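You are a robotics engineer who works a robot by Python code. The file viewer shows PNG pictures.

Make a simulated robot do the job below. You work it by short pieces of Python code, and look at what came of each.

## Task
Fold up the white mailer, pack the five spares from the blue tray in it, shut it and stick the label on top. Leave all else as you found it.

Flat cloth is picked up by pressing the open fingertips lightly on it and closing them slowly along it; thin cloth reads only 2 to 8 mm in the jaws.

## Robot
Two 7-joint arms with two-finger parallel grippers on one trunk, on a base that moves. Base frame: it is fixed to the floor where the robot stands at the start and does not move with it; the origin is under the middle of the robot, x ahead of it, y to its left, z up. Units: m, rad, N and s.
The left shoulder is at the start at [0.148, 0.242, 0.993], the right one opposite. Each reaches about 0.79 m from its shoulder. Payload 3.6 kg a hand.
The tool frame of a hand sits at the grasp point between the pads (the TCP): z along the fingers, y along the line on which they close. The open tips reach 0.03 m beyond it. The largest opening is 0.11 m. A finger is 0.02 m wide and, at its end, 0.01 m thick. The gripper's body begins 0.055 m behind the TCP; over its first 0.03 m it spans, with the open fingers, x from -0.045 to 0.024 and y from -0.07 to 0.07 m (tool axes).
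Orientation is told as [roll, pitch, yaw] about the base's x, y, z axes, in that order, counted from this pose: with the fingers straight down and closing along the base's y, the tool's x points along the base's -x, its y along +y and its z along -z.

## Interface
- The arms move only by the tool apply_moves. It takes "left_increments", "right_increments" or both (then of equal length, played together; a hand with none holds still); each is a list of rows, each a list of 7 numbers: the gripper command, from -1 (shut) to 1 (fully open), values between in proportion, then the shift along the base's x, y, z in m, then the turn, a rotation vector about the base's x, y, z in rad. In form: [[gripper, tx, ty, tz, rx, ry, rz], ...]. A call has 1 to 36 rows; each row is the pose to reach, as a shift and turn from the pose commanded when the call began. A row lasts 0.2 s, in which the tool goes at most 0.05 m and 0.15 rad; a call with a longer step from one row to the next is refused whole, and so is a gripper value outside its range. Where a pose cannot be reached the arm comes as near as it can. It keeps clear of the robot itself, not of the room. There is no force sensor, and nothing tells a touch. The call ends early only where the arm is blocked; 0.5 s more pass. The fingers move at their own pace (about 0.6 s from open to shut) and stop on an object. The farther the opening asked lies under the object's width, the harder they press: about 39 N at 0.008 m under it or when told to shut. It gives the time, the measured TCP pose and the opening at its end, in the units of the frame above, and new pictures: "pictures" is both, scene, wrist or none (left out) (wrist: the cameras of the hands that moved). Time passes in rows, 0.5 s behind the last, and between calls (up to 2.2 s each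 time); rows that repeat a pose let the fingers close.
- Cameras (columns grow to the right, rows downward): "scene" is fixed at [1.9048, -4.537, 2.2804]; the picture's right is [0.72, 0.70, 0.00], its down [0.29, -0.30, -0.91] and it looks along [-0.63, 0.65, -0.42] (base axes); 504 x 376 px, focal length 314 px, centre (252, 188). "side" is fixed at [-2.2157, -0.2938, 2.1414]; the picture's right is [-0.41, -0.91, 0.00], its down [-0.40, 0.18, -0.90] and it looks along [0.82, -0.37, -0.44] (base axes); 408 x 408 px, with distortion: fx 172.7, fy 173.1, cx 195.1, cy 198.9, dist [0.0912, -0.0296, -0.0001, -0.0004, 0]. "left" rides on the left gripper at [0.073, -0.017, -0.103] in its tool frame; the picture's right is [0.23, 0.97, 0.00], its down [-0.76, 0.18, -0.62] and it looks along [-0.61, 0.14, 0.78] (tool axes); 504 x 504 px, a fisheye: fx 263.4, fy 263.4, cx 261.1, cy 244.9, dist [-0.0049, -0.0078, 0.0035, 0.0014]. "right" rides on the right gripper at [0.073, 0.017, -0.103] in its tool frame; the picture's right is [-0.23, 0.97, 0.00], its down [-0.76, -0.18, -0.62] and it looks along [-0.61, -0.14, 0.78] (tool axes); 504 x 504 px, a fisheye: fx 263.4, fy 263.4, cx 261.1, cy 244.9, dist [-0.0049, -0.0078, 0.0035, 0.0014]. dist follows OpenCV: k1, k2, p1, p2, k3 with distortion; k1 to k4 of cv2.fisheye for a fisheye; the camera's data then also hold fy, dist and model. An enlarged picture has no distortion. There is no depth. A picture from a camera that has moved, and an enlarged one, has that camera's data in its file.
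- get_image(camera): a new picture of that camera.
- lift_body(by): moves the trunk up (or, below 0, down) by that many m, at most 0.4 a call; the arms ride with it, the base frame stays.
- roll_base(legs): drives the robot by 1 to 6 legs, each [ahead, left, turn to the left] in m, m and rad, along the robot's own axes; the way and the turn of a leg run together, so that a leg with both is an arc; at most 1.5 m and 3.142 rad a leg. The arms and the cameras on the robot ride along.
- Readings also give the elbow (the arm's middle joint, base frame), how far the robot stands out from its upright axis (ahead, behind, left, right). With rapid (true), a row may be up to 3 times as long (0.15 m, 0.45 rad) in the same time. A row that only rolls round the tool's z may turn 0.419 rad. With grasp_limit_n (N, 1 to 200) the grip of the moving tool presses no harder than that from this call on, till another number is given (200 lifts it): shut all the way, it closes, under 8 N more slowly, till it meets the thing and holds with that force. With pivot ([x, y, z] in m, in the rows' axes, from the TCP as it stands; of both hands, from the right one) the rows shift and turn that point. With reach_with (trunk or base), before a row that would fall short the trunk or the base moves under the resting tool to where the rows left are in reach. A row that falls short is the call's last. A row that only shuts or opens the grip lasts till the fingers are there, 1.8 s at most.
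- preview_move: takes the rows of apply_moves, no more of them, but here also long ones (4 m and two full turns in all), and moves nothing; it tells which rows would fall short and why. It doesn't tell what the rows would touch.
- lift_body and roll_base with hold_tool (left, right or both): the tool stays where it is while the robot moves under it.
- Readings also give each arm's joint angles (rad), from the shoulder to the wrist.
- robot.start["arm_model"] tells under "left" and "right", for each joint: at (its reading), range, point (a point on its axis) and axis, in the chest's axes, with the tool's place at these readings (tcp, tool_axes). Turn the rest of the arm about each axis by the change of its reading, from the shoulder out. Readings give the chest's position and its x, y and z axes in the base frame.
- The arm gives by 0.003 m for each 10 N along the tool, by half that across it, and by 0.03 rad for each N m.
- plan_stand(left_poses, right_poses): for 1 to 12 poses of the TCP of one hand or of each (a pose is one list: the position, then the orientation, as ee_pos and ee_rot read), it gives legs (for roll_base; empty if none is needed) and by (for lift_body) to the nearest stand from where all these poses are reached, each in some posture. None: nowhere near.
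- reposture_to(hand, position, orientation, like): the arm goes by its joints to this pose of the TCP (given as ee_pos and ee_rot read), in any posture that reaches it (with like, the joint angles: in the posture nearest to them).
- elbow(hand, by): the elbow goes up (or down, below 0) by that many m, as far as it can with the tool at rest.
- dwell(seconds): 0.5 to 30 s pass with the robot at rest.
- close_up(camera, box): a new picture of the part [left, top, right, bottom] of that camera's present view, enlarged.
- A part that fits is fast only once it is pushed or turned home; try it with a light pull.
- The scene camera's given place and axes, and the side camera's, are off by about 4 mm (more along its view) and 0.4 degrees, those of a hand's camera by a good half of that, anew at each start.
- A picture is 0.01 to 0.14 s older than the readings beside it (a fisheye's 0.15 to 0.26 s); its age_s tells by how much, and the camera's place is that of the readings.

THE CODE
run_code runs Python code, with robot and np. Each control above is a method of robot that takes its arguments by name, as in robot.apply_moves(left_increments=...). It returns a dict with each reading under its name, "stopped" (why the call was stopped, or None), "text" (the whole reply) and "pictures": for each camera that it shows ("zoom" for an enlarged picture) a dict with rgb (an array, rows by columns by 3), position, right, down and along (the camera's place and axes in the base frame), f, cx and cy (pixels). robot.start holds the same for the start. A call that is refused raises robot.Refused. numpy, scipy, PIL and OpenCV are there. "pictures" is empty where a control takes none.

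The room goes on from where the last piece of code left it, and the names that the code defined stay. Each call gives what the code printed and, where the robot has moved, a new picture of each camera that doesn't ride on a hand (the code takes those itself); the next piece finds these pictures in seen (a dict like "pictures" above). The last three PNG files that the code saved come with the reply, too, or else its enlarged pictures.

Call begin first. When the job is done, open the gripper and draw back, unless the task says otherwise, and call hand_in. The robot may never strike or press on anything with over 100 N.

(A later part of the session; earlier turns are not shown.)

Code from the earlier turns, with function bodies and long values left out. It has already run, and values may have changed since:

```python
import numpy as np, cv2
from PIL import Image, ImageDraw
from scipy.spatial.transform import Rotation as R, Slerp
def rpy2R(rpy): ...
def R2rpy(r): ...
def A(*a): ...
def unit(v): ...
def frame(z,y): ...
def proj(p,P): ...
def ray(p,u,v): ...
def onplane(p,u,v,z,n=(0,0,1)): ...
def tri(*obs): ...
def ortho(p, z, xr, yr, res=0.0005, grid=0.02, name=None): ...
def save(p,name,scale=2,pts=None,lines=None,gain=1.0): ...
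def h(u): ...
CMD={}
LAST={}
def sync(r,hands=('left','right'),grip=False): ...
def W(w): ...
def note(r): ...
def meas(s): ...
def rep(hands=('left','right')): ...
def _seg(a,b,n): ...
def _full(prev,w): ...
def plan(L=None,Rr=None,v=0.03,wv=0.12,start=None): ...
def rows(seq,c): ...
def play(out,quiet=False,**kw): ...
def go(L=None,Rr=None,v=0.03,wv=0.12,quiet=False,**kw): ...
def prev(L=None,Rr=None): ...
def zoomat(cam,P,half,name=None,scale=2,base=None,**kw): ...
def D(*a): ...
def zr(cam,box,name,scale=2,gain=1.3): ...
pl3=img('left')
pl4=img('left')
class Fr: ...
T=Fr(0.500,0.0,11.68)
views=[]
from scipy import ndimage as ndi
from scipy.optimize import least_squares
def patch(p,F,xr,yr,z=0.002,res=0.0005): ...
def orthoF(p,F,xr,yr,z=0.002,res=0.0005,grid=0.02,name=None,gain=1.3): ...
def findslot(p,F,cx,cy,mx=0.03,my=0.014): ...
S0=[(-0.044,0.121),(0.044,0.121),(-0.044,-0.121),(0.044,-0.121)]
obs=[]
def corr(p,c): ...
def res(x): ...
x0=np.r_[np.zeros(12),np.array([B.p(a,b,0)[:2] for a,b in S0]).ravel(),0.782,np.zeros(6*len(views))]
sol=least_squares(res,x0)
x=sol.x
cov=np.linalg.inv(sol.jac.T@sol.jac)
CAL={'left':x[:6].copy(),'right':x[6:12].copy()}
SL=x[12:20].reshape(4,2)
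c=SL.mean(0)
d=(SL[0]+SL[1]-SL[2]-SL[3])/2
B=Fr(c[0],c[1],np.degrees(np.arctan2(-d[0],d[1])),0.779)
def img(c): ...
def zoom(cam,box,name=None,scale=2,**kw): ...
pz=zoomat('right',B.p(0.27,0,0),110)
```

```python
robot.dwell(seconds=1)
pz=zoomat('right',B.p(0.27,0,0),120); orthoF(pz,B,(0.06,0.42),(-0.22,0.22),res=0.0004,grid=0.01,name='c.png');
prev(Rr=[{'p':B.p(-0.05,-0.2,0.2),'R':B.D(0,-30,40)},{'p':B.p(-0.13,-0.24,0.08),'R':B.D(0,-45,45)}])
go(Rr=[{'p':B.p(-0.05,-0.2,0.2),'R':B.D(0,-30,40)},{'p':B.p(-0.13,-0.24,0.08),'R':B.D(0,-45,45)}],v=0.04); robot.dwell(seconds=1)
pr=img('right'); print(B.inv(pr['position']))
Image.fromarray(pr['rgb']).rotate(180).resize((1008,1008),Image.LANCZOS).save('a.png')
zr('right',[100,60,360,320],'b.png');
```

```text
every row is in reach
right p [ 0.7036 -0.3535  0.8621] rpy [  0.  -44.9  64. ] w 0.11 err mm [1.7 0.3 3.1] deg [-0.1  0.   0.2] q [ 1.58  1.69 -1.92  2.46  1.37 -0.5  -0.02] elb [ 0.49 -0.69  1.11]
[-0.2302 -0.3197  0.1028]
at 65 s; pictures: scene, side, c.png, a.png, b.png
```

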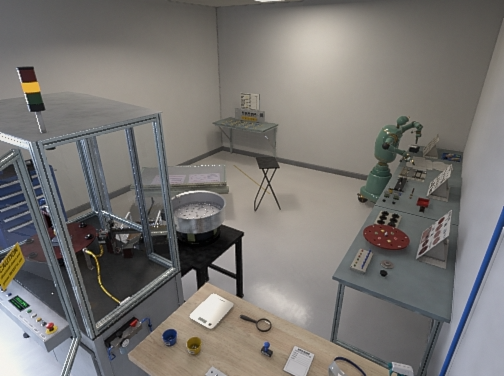

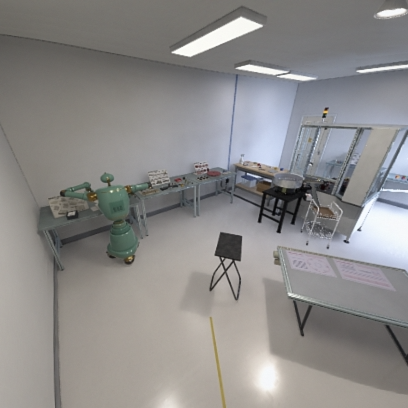

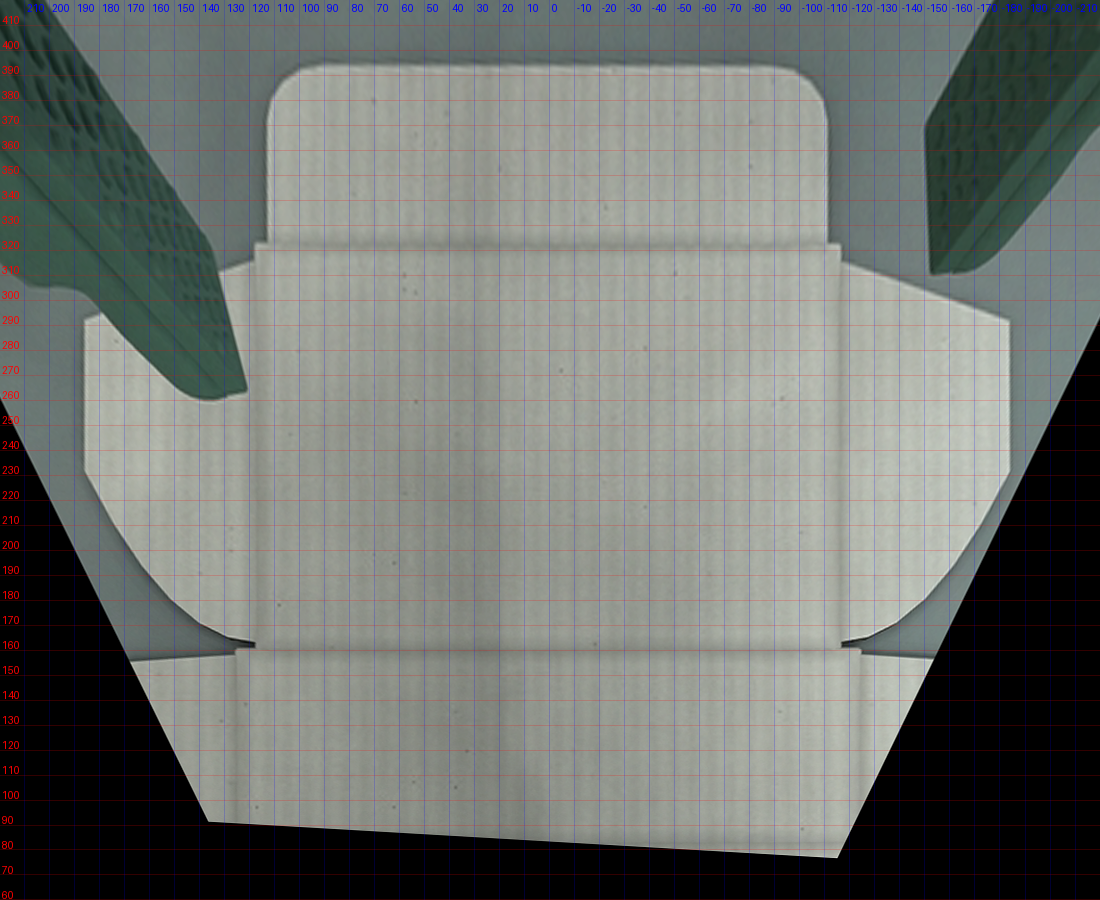

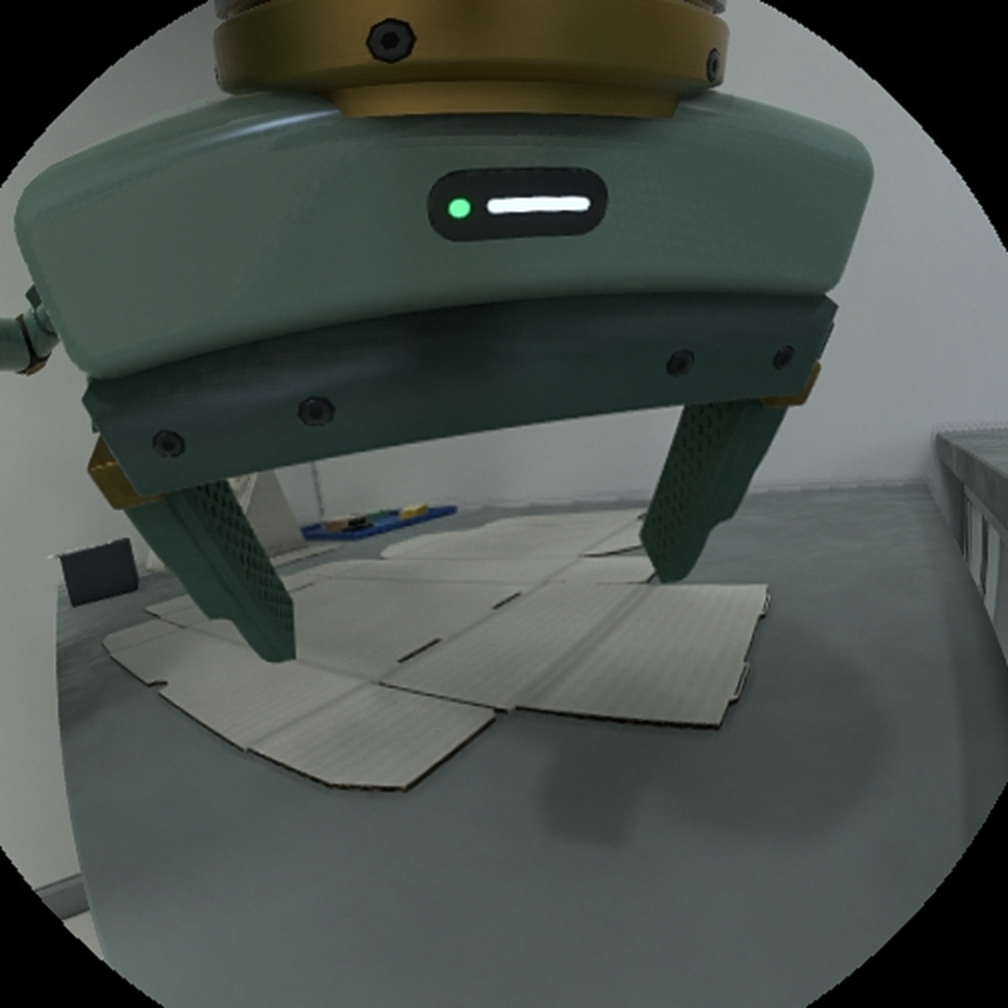

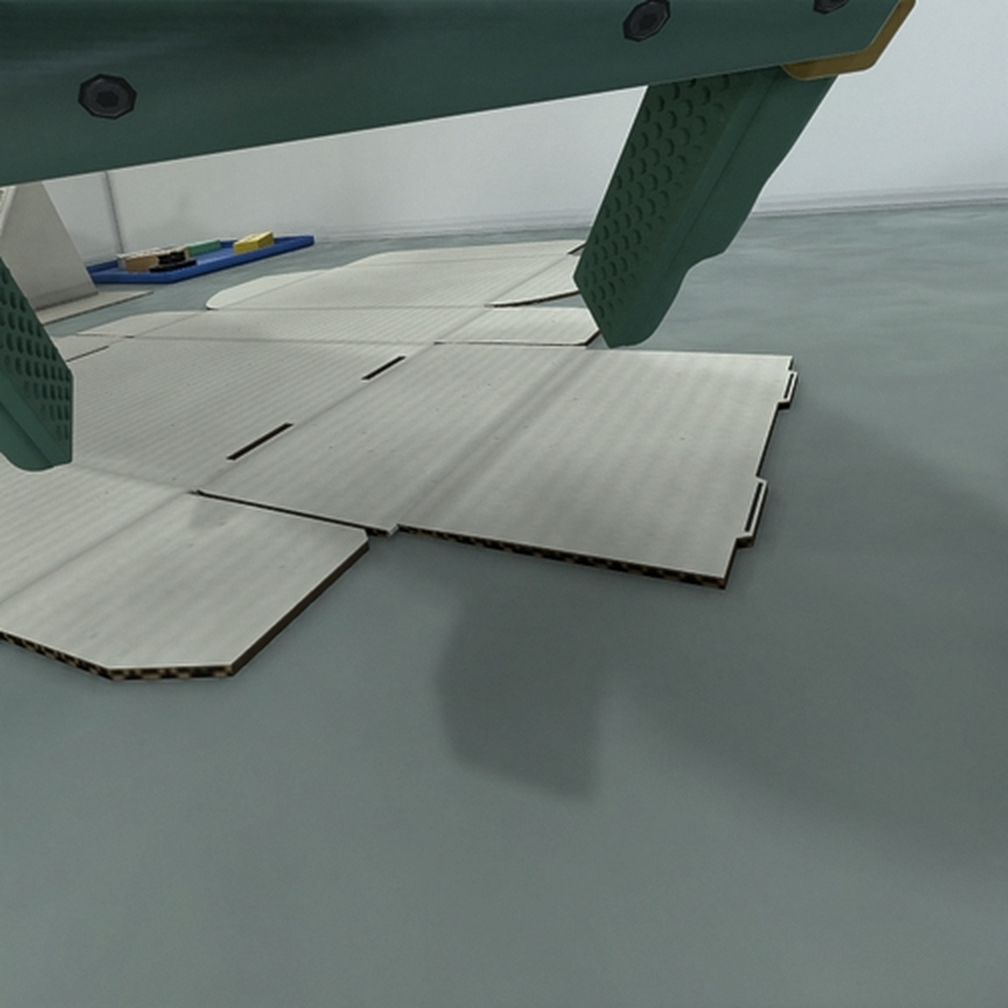

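```python
X,e=tri((pl3,h(95),h(528)),(pl4,h(88),h(558)),(pr,h(1007-938),h(1007-436))); print(X,e,T.inv(X))
def look(c,name=None,scale=2,gain=1.25,rot=True,wait=0.6,**kw):
    if wait: note(robot.dwell(seconds=wait))
    p=img(c)
    if name:
        save(p,name,scale,gain=gain,**kw)
        if rot: Image.open(name).rotate(180).save(name)
    return p
for i in range(3):
    note(robot.dwell(seconds=0.5)); print(LAST['right_ee_pos'],LAST['left_ee_pos'])
go(Rr=[{'p':B.p(-0.1,-0.2,0.2),'R':B.D(0,-50,70)}],v=0.04)
go(L={'p':B.p(-0.08,0.05,0.12),'R':B.D(0,0,0),'g':-1},v=0.04)
pr=look('right','a.png')
pz=zoomat('right',B.p(-0.08,0.05,0.2),110); Image.fromarray(pz['rgb']).rotate(180).resize((1008,1008),Image.LANCZOS).save('b.png')
```

```text
[ 1.3137 -0.3988  0.8291] [0.0022, 0.0021, 0.0038] [ 0.7161 -0.5553  0.0491]
[0.7037, -0.3536, 0.862] [0.5881, 0.1393, 1.0199]
[0.7037, -0.3536, 0.862] [0.5881, 0.1393, 1.0199]
[0.7037, -0.3536, 0.862] [0.5881, 0.1393, 1.0199]
right p [ 0.7176 -0.304   0.9802] rpy [ -0.2 -50.   89.1] w 0.11 err mm [0.1 2.2 1.2] deg [ 0.  -0.1  0.1] q [ 1.74  1.54 -1.58  2.35  2.36 -0.96 -0.53] elb [ 0.54 -0.68  1.12]
left p [ 0.6535 -0.0647  0.9006] rpy [ 0.1  0.  18.8] w 0.0 err mm [-2.4 -1.6  1.6] deg [0.1 0.  0. ] q [ 1.86  0.31 -1.73  2.09  2.08 -1.7   2.42] elb [0.62 0.22 1.13]
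at 70 s; pictures: scene, side, a.png, b.png
```

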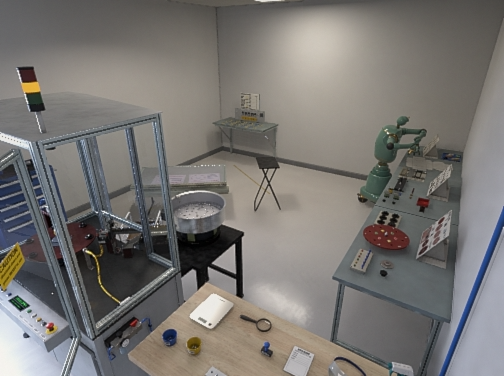

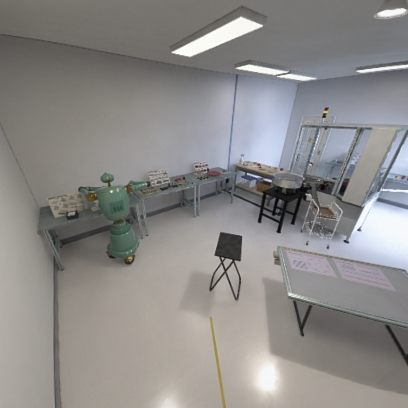

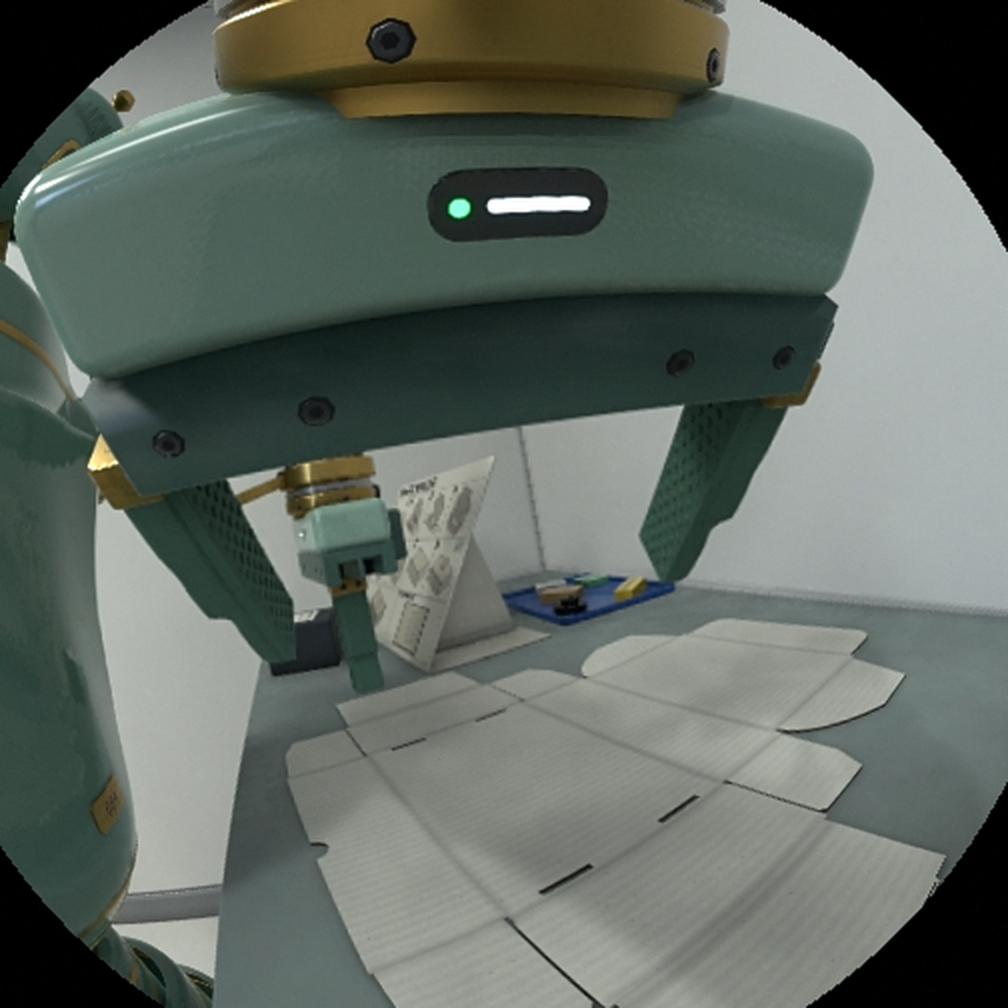

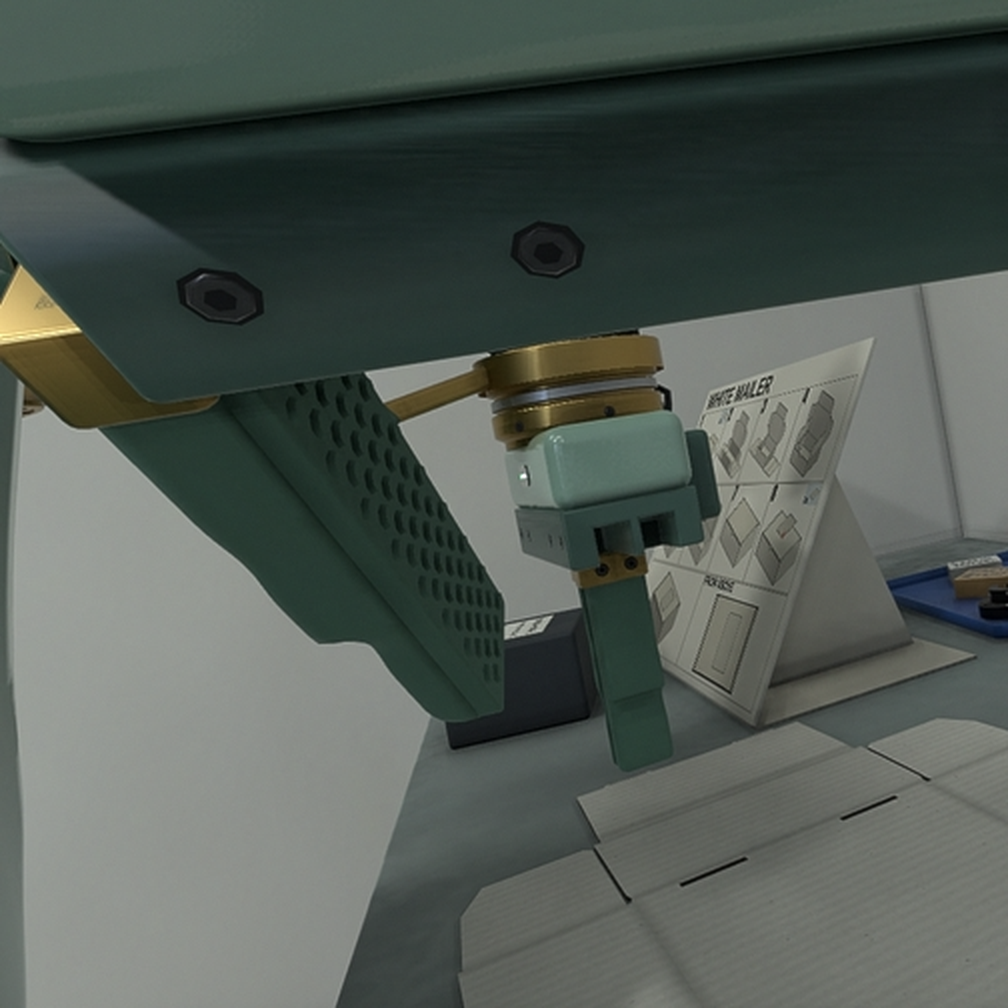

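```python
def toolview(p,s,plane='yz',name=None,res=0.0003,ar=(-0.11,0.11),zr_=(-0.2,0.04),off=0):
    tp,tr=meas(s)
    zs=np.arange(zr_[0],zr_[1],res); As=np.arange(ar[0],ar[1],res)
    Z,Aa=np.meshgrid(zs,As,indexing='ij')
    P=np.c_[np.full(Z.size,off),Aa.ravel(),Z.ravel()] if plane=='yz' else np.c_[Aa.ravel(),np.full(Z.size,off),Z.ravel()]
    uv=proj(p,tp+tr.apply(P)).astype(np.float32)
    im=Image.fromarray(np.clip(cv2.remap(p['rgb'],uv[:,0].reshape(Z.shape),uv[:,1].reshape(Z.shape),cv2.INTER_CUBIC)*1.4,0,255).astype(np.uint8))
    d=ImageDraw.Draw(im,'RGBA')
    for z in np.arange(np.ceil(zr_[0]/0.01)*0.01,zr_[1],0.01):
        v=(z-zr_[0])/res; d.line([(0,v),(im.width,v)],fill=(255,0,0,60)); d.text((2,v-11),'%.0f'%(z*1000),fill=(255,255,0,255))
    for a in np.arange(np.ceil(ar[0]/0.01)*0.01,ar[1],0.01):
        u=(a-ar[0])/res; d.line([(u,0),(u,im.height)],fill=(255,0,0,60)); d.text((u+2,2),'%.0f'%(a*1000),fill=(255,255,0,255))
    im.save(name)
go(L={'p':B.p(0.02,0.03,0.06),'R':B.D(0,0,-20),'g':-1},Rr={'p':B.p(-0.05,-0.2,0.2),'R':B.D(0,-58,70)},v=0.04)
note(robot.dwell(seconds=1))
pz=zoomat('right',B.p(0.0,0.03,0.14),100); toolview(pz,'left','xz','a.png')
go(L={'p':B.p(0.02,0.03,0.06),'R':B.D(0,0,-110),'w':0.02},v=0.04)
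note(robot.dwell(seconds=1))
pz=zoomat('right',B.p(0.0,0.03,0.14),100); toolview(pz,'left','yz','b.png',off=-0.01)
pz=zoomat('right',B.p(0.02,0.03,0.07),42); toolview(pz,'left','yz','c.png',off=-0.01,res=0.00012,ar=(-0.05,0.05),zr_=(-0.07,0.04))
```

```text
left p [ 0.756  -0.0507  0.8364] rpy [-0.2 -0.1 -1.2] w 0.0 err mm [-1.  -0.8 -2.6] deg [-0.2 -0.1  0. ] q [ 1.62  0.26 -1.66  1.65  1.94 -1.75  1.72] elb [0.63 0.21 1.07]
right p [ 0.7633 -0.2885  0.9808] rpy [  0.1 -58.2  88.9] w 0.11 err mm [-1.5  1.6  1.8] deg [0.2 0.1 0.2] q [ 1.67  1.43 -1.58  2.17  2.52 -0.86 -0.78] elb [ 0.57 -0.67  1.11]
left p [ 0.7579 -0.0506  0.8403] rpy [  0.1  -0.3 -91.3] w 0.0201 err mm [ 0.9 -0.7  1.3] deg [-0.3 -0.1 -0.1] q [ 1.48  0.26 -1.48  1.65  1.92 -1.96  0.21] elb [0.62 0.2  1.03]
at 77 s; pictures: scene, side, a.png, b.png, c.png
```

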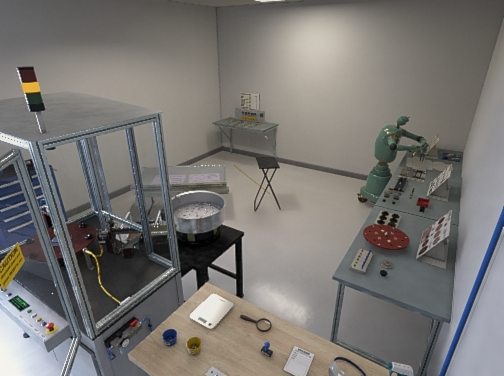

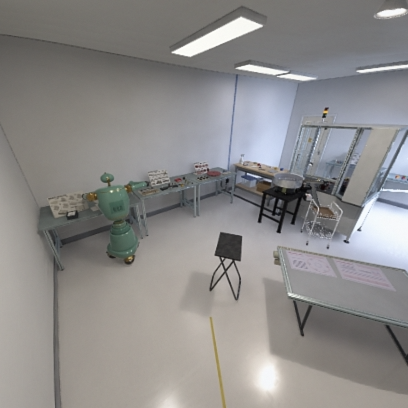

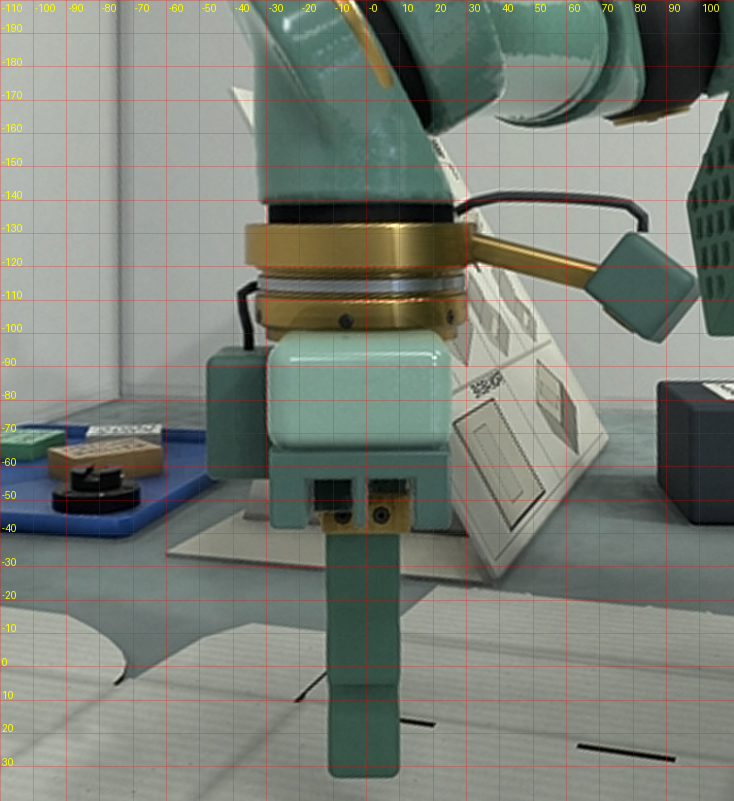

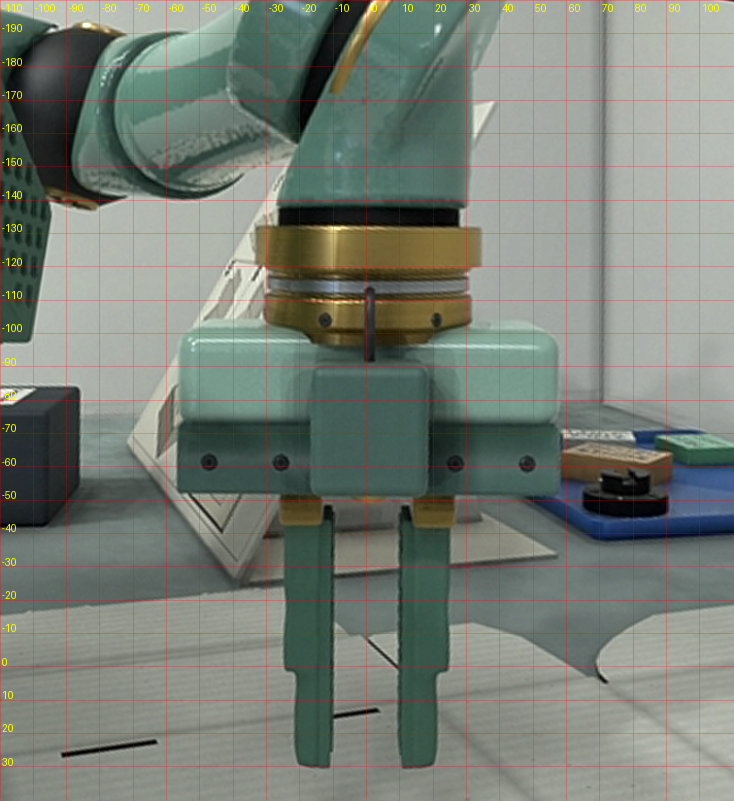

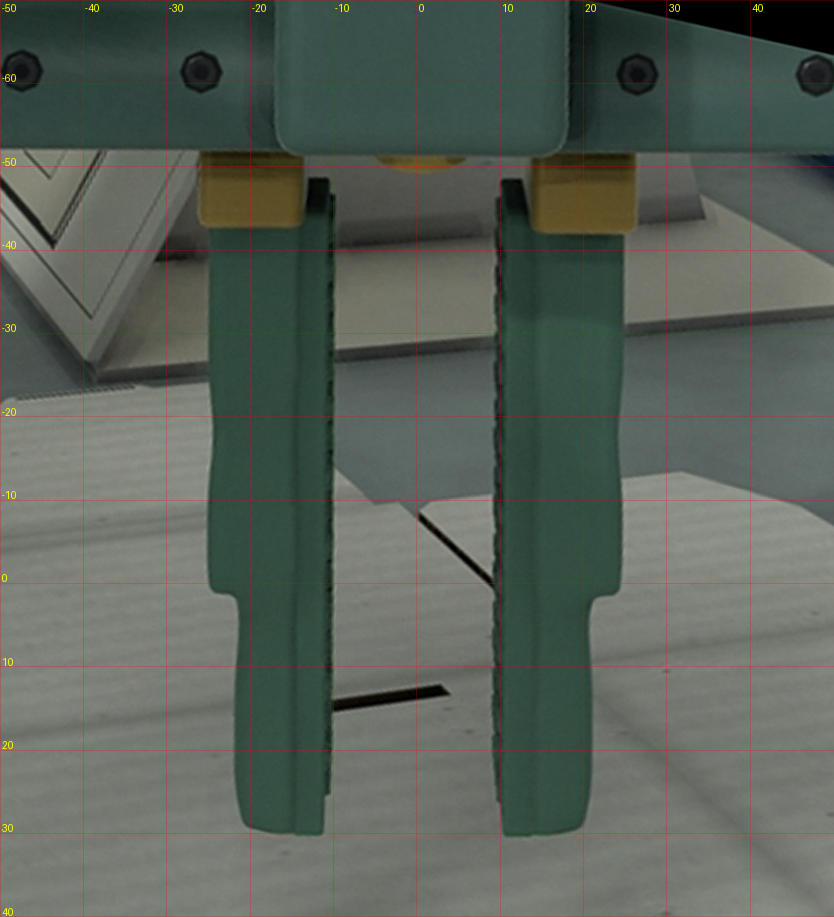

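```python
go(L={'p':B.p(0.0,0.0,0.05),'R':B.D(0,0,0),'w':0.09},Rr={'p':B.p(-0.12,-0.22,0.16),'R':B.D(0,-35,55)},v=0.04)
for z in [0.040,0.036,0.034,0.032,0.030,0.028]:
    go(L={'p':B.p(0,0,z)},v=0.004,quiet=True); note(robot.dwell(seconds=0.5))
    print(z,B.inv(meas('left')[0]),np.degrees(LAST['left_ee_rot']).round(2),LAST['chest position'])
pr=look('right','a.png')
pz=zoomat('right',B.p(0,0,0.02),50); Image.fromarray(pz['rgb']).rotate(180).resize((1008,1008),Image.LANCZOS).save('b.png')
```

```text
left p [ 0.7486 -0.0859  0.829 ] rpy [ 0.1  0.1 18.9] w 0.0902 err mm [ 0.8 -1.2 -0. ] deg [0.  0.1 0.1] q [ 1.65  0.17 -1.71  1.62  1.94 -1.7   2.12] elb [0.64 0.18 1.07]
right p [ 0.7042 -0.3296  0.9399] rpy [ -0.3 -35.1  73.7] w 0.11 err mm [-0.8  2.   0.9] deg [-0.  -0.2 -0.2] q [ 1.7   1.58 -1.58  2.51  1.89 -1.06  0.09] elb [ 0.53 -0.68  1.11]
0.04 [-0.     -0.0021  0.041 ] [ 0.06 -0.11 18.68] [0.37, -0.1493, 1.1209]
0.036 [-0.0007 -0.001   0.0364] [ 0.06 -0.11 18.68] [0.37, -0.1493, 1.1209]
0.034 [ 0.     -0.0013  0.0348] [ 0.17  0.   18.79] [0.37, -0.1492, 1.1209]
0.032 [ 0.0003 -0.0015  0.0346] [ 0.06  0.   18.62] [0.3697, -0.1492, 1.121]
0.03 [ 0.0003 -0.0015  0.0345] [ 0.06  0.   18.62] [0.3695, -0.1494, 1.121]
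0.028 [ 0.0002 -0.0014  0.0345] [ 0.   -0.17 18.68] [0.3682, -0.1495, 1.121]
at 88 s; pictures: scene, side, a.png, b.png
```

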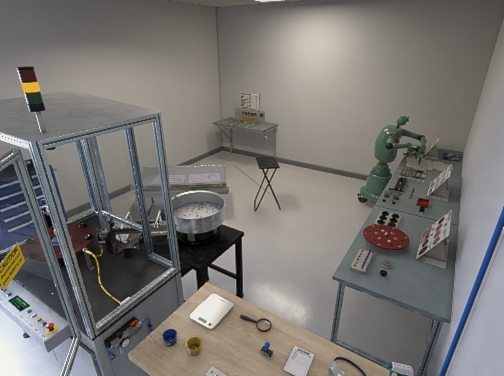

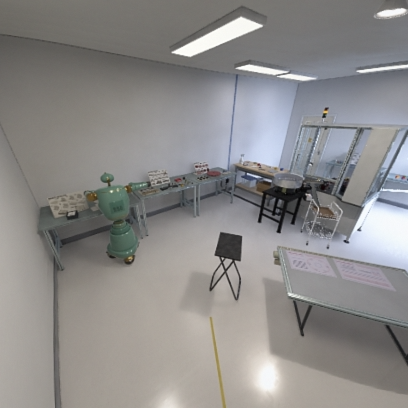

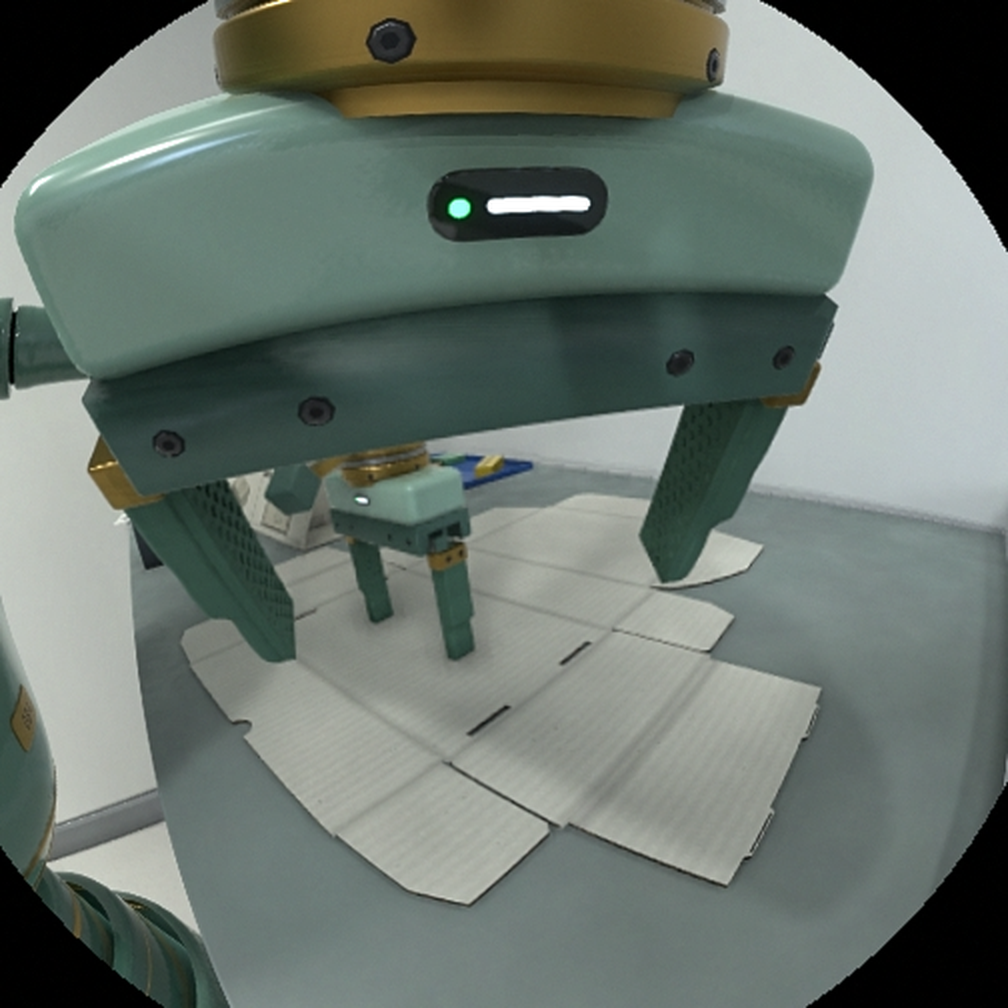

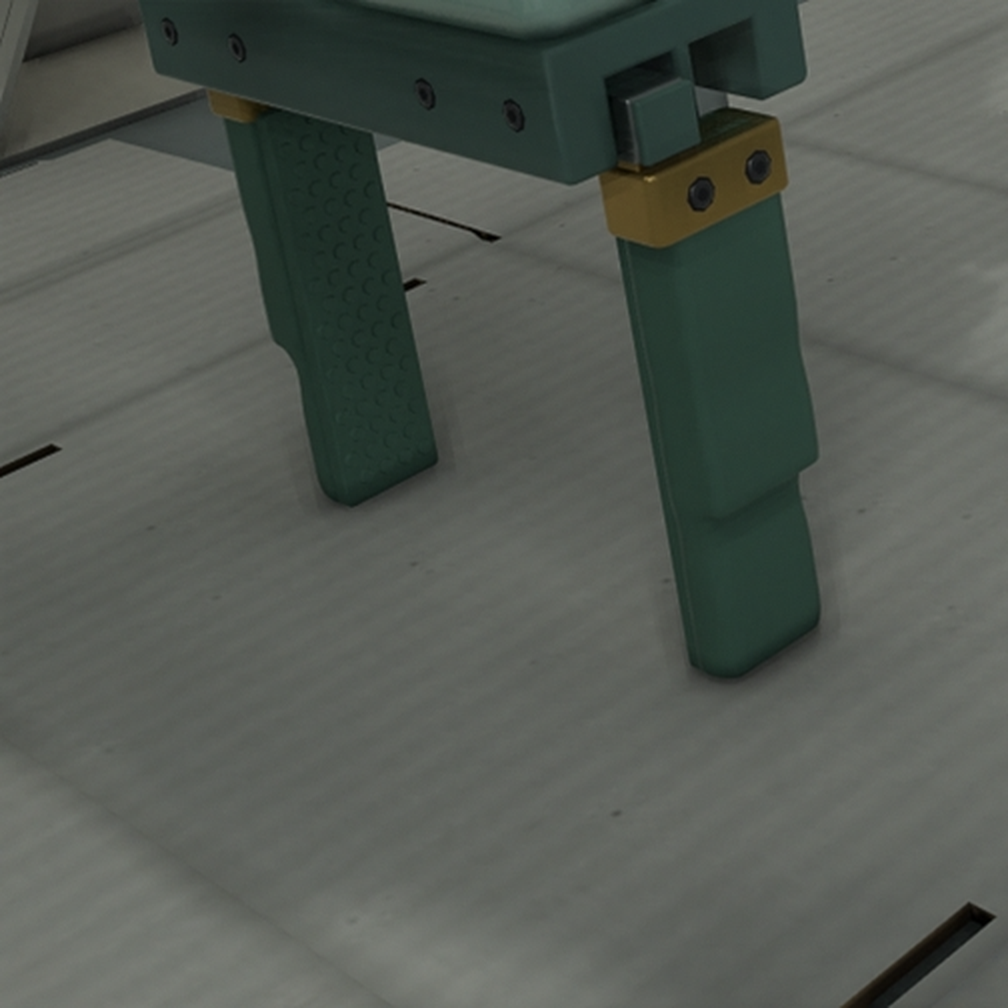

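```python
ZT=0.7805
B=Fr(B.o[0],B.o[1],B.yaw,ZT); T=Fr(0.500,0.0,11.68,ZT)
print(T.inv(B.o))
c=T.p(0.18,-0.185,0); B2=Fr(c[0],c[1],11.68,ZT)
go(L={'p':B.p(0,0,0.0305)},Rr={'p':B2.p(-0.08,-0.22,0.18),'R':B2.D(0,-25,55)},v=0.03)
go(L={'p':B2.p(0,0,0.0305),'R':B2.D(0,0,0)},v=0.008)
pr=look('right','a.png'); orthoF(pr,B2,(-0.2,0.42),(-0.34,0.34),z=0.003,res=0.0007,name='b.png');
```

```text
[ 0.2255 -0.1331  0.    ]
STOPPED: None ['right hand out of reach, approached as far as the arm can: row 1 (row 1: joint 4 at its end (1 is at the shoulder); short by 0.019 m and 0.07 rad)', "left joints allow a turn about the tool's z of: [5.236, -1.396]", "right joints allow a turn about the tool's z of: [2.793, -2.967]"]
left p [ 0.7484 -0.086   0.8135] rpy [ 0.  -0.1 18.7] w 0.0899 err mm [0. 0. 0.] deg [0. 0. 0.] q [ 1.61  0.16 -1.72  1.6   1.89 -1.67  2.1 ] elb [0.63 0.17 1.06]
right p [ 0.7018 -0.3376  0.9426] rpy [  0.1 -33.6  72.7] w 0.11 err mm [0. 0. 0.] deg [0. 0. 0.] q [ 1.71  1.61 -1.57  2.52  1.92 -1.11  0.11] elb [ 0.52 -0.68  1.12]
left p [ 0.7142 -0.1441  0.8132] rpy [ 0.1 -0.2 12.1] w 0.0896 err mm [0.5 0.6 2.2] deg [ 0.1 -0.2  0.4] q [ 1.61  0.02 -1.75  1.62  1.89 -1.68  2.14] elb [0.64 0.13 1.06]
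at 92 s; pictures: scene, side, a.png, b.png
```

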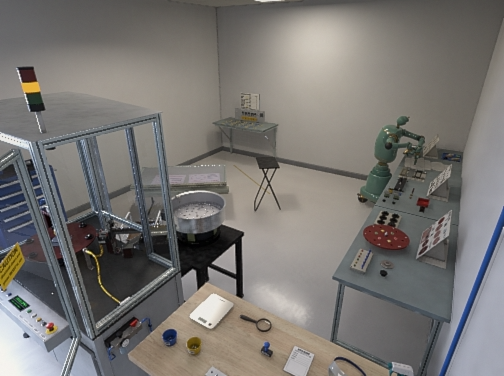

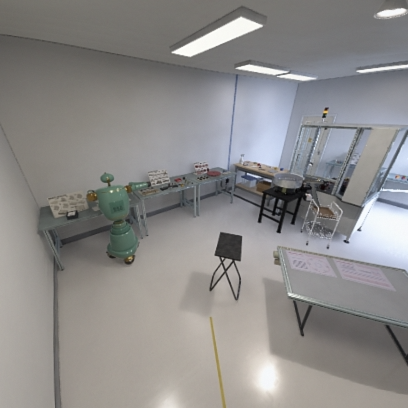

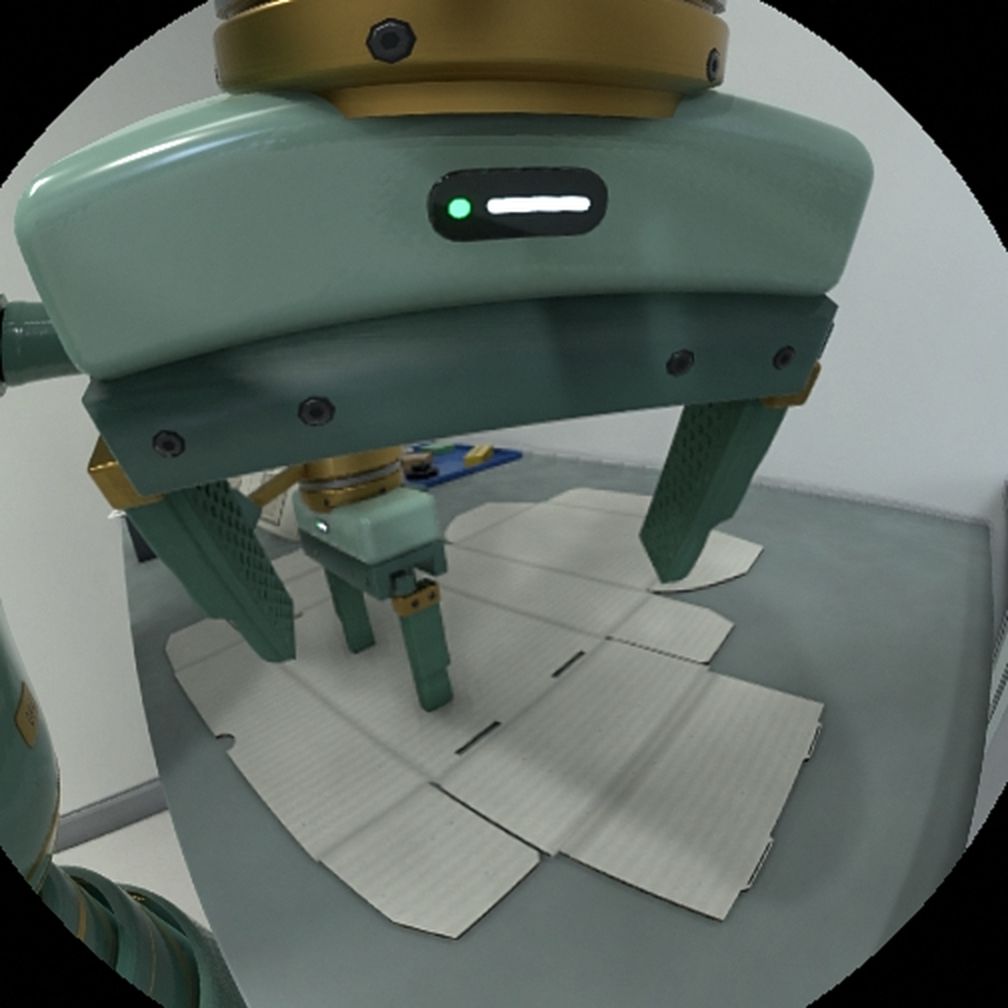

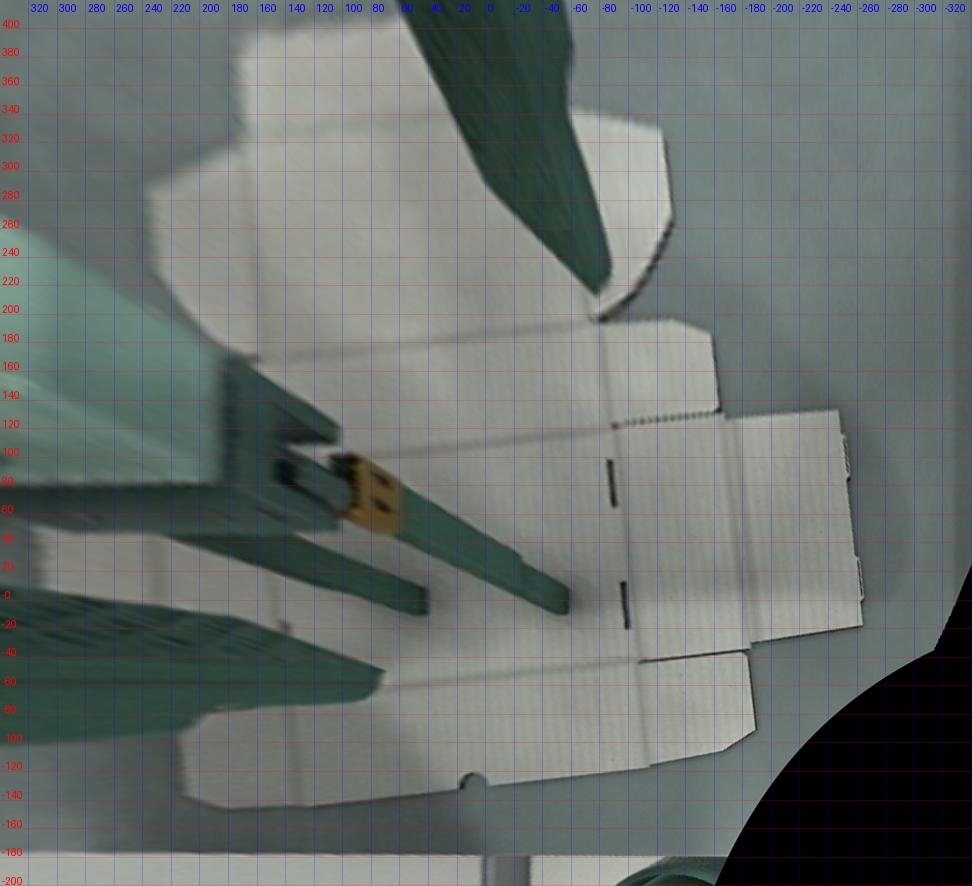

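```python
def fitB(ps,F,mx=0.035,my=0.022,ids=range(4),verbose=True):
    S=[(-0.044,0.1214),(0.044,0.1214),(-0.044,-0.1214),(0.044,-0.1214)]
    a=[];b=[]
    for p in ps:
        for j in ids:
            q=findslot(p,F,S[j][0],S[j][1],mx,my)
            if q is not None: a.append(S[j]); b.append(F.p(q)[:2])
    a=np.array(a);b=np.array(b)
    if len(set(map(tuple,a)))<2: print('too few slots',len(a)); return F
    ac=a-a.mean(0);bc=b-b.mean(0)
    th=np.arctan2((ac[:,0]*bc[:,1]-ac[:,1]*bc[:,0]).sum(),(ac*bc).sum()); Rm=np.array([[np.cos(th),-np.sin(th)],[np.sin(th),np.cos(th)]])
    o=b.mean(0)-Rm@a.mean(0); G=Fr(o[0],o[1],np.degrees(th),ZT)
    if verbose: print('fit',G,'n',len(a),'res mm',(np.abs(b-(a@Rm.T+o)).max()*1000).round(1),'shift mm',(F.inv(G.o)*1000).round(1),'dyaw',round(G.yaw-F.yaw,2))
    return G
def findslot(p,F,cx,cy,mx=0.03,my=0.014):
    im,X,Y=patch(p,F,(cx-mx,cx+mx),(cy-my,cy+my),z=0.002)
    g=im.astype(float).mean(2); med=np.median(g)
    if med<40: return None
    d=np.clip(med*0.75-g,0,None); lab,n=ndi.label(d>0)
    for k in range(1,n+1):
        m=lab==k
        ln=X[m].max()-X[m].min(); ar=m.sum()*0.25
        if 0.028<ln<0.039 and 60<ar<260 and not(m[0].any() or m[-1].any() or m[:,0].any() or m[:,-1].any()):
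            w=d*m; return A((X*w).sum()/w.sum(),(Y*w).sum()/w.sum(),0.002)
    return None
c=B2.p(0.027,0.032,0); B=fitB([pr],Fr(c[0],c[1],18,ZT))
go(L={'p':B2.p(0,0,0.04)},v=0.01,quiet=True)
go(L=[{'p':B.p(0.06,0,0.04),'R':B.D(0,0,0),'w':0.105},{'p':B.p(0.06,0,0.030),'v':0.005},{'n':2}],v=0.02)
go(L={'p':B2.p(0.06,0,0.030),'R':B2.D(0,0,0)},v=0.005)
pr=look('right'); orthoF(pr,B2,(-0.2,0.42),(-0.34,0.34),z=0.003,res=0.0007,name='b.png'); B=fitB([pr],B2)
```

```text
fit Fr(0.7350,-0.1107,17.88,0.7805) n 2 res mm 2.0 shift mm [ 0.4 -3.   0. ] dyaw -0.12
left p [ 0.7916 -0.0926  0.8127] rpy [ 0.  -0.1 18.1] w 0.1051 err mm [-0.5 -0.4  2.2] deg [ 0.  -0.1  0.2] q [ 1.6   0.08 -1.69  1.36  1.92 -1.68  1.93] elb [0.64 0.15 1.06]
left p [ 0.7731 -0.1307  0.8132] rpy [ 0.  -0.2 12.1] w 0.1052 err mm [0.6 1.9 2.7] deg [ 0.  -0.2  0.5] q [ 1.6  -0.01 -1.7   1.37  1.92 -1.69  1.93] elb [0.64 0.12 1.05]
too few slots 1
at 97 s; pictures: scene, side, b.png
```

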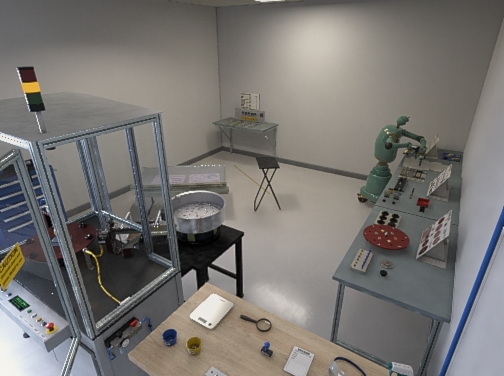

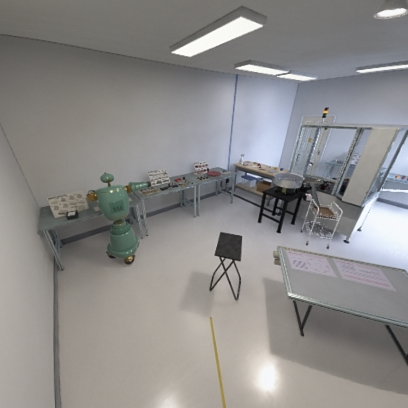

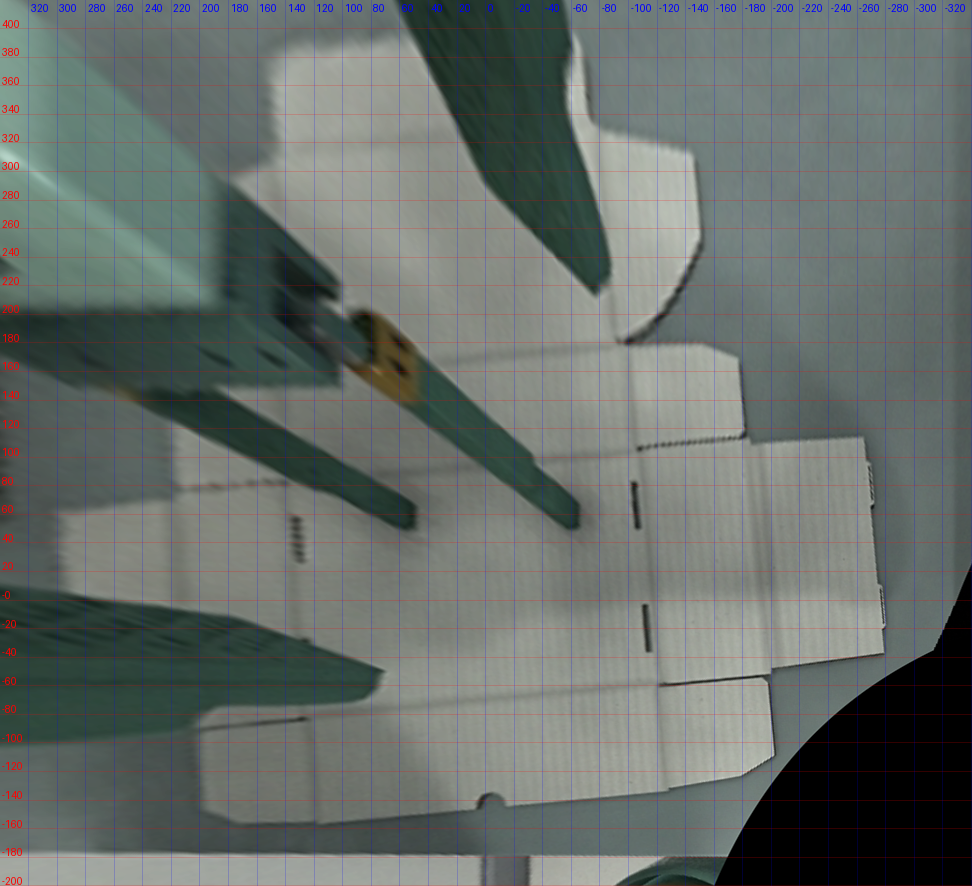

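```python
def roll_to(F,x,y,dyaw=0,**kw):
    rx,ry,hd=LAST['robot x, y, heading']; t=F.p(x,y,0)
    d=R.from_euler('z',-hd).apply(A(t[0]-rx,t[1]-ry,0)); da=np.radians(F.yaw+dyaw)-hd
    legs=[[float(d[0]),float(d[1]),0.]]
    if abs(da)>0.01: legs.append([0,0,float(da)])
    r=robot.roll_base(legs=legs,**kw); note(r); sync(r)
    rx,ry,hd=r['robot x, y, heading']; print('robot',F.inv([rx,ry,ZT])[:2],round(np.degrees(hd)-F.yaw,1),'T',T.inv([rx,ry,ZT])[:2],r['stopped'],'chest',r['chest position'])
    return r
def tip(P,Rt,w=0.0,side=0,x=0.0,z=0.03,yo=0.0):
    return np.array(P)-Rt.apply([x,side*(w/2+yo),z])
def fine(s,p,Rt=None,n=2,tol=0.0006):
    for i in range(n):
        note(robot.dwell(seconds=0.5)); mp,mr=meas(s); e=np.array(p)-mp
        if np.linalg.norm(e)<tol: break
        w={'d':np.clip(e,-0.005,0.005)}
        go(**{'L' if s=='left' else 'Rr':w},quiet=True)
    note(robot.dwell(seconds=0.5)); mp,mr=meas(s); print(s,'fine err mm',((mp-np.array(p))*1000).round(1),'offset',((CMD[s]['p']-np.array(p))*1000).round(1))
    return CMD[s]['p']-np.array(p)
c=B2.p(0.012,0.012,0); B=fitB([pr],Fr(c[0],c[1],17,ZT))
go(L={'d':[0,0,0.1]},v=0.03)
print(B.inv(A(*LAST['robot x, y, heading'][:2],ZT)))
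roll_to(B,-0.49,0.0)
go(L={'p':B.p(0.035,0.075,0.12),'R':B.D(0,0,-90),'w':0.055},Rr={'p':B.p(-0.10,-0.06,0.14),'R':B.D(0,0,90),'w':0.07})
pl=look('left','a.png'); pr=look('right','b.png',wait=0); B=fitB([pl,pr],B)
```

```text
fit Fr(0.7241,-0.1303,16.99,0.7805) n 3 res mm 2.6 shift mm [ 1.  -0.1  0. ] dyaw -0.01
left p [ 0.7731 -0.1329  0.9063] rpy [-0.3  0.  11.9] w 0.1052 err mm [ 0.6 -0.3 -4.2] deg [-0.3 -0.1  0.2] q [ 1.78  0.01 -1.63  1.44  2.14 -1.83  2.01] elb [0.65 0.13 1.11]
[-0.4265  0.0937  0.    ]
robot [-0.4869 -0.0034] 0.1 T [-0.2915 -0.2215] None chest [0.333, -0.2518, 1.1219]
left p [ 0.7357 -0.0487  0.9006] rpy [ -0.1  -0.1 -72.9] w 0.0553 err mm [ 0.1 -0.3  0.1] deg [-0.1  0.1  0.1] q [ 1.55  0.38 -1.33  1.62  2.09 -2.14  0.36] elb [0.53 0.16 1.05]
right p [ 0.6455 -0.2172  0.9198] rpy [  0.1   0.2 107.1] w 0.0697 err mm [-0.5 -0.3 -0.7] deg [-0.2  0.   0.1] q [ 1.9   0.43 -1.71  2.13  2.14 -1.73  0.65] elb [ 0.73 -0.49  1.15]
fit Fr(0.7238,-0.1268,16.68,0.7805) n 4 res mm 1.8 shift mm [0.7 3.4 0. ] dyaw -0.31
at 105 s; pictures: scene, side, a.png, b.png
```

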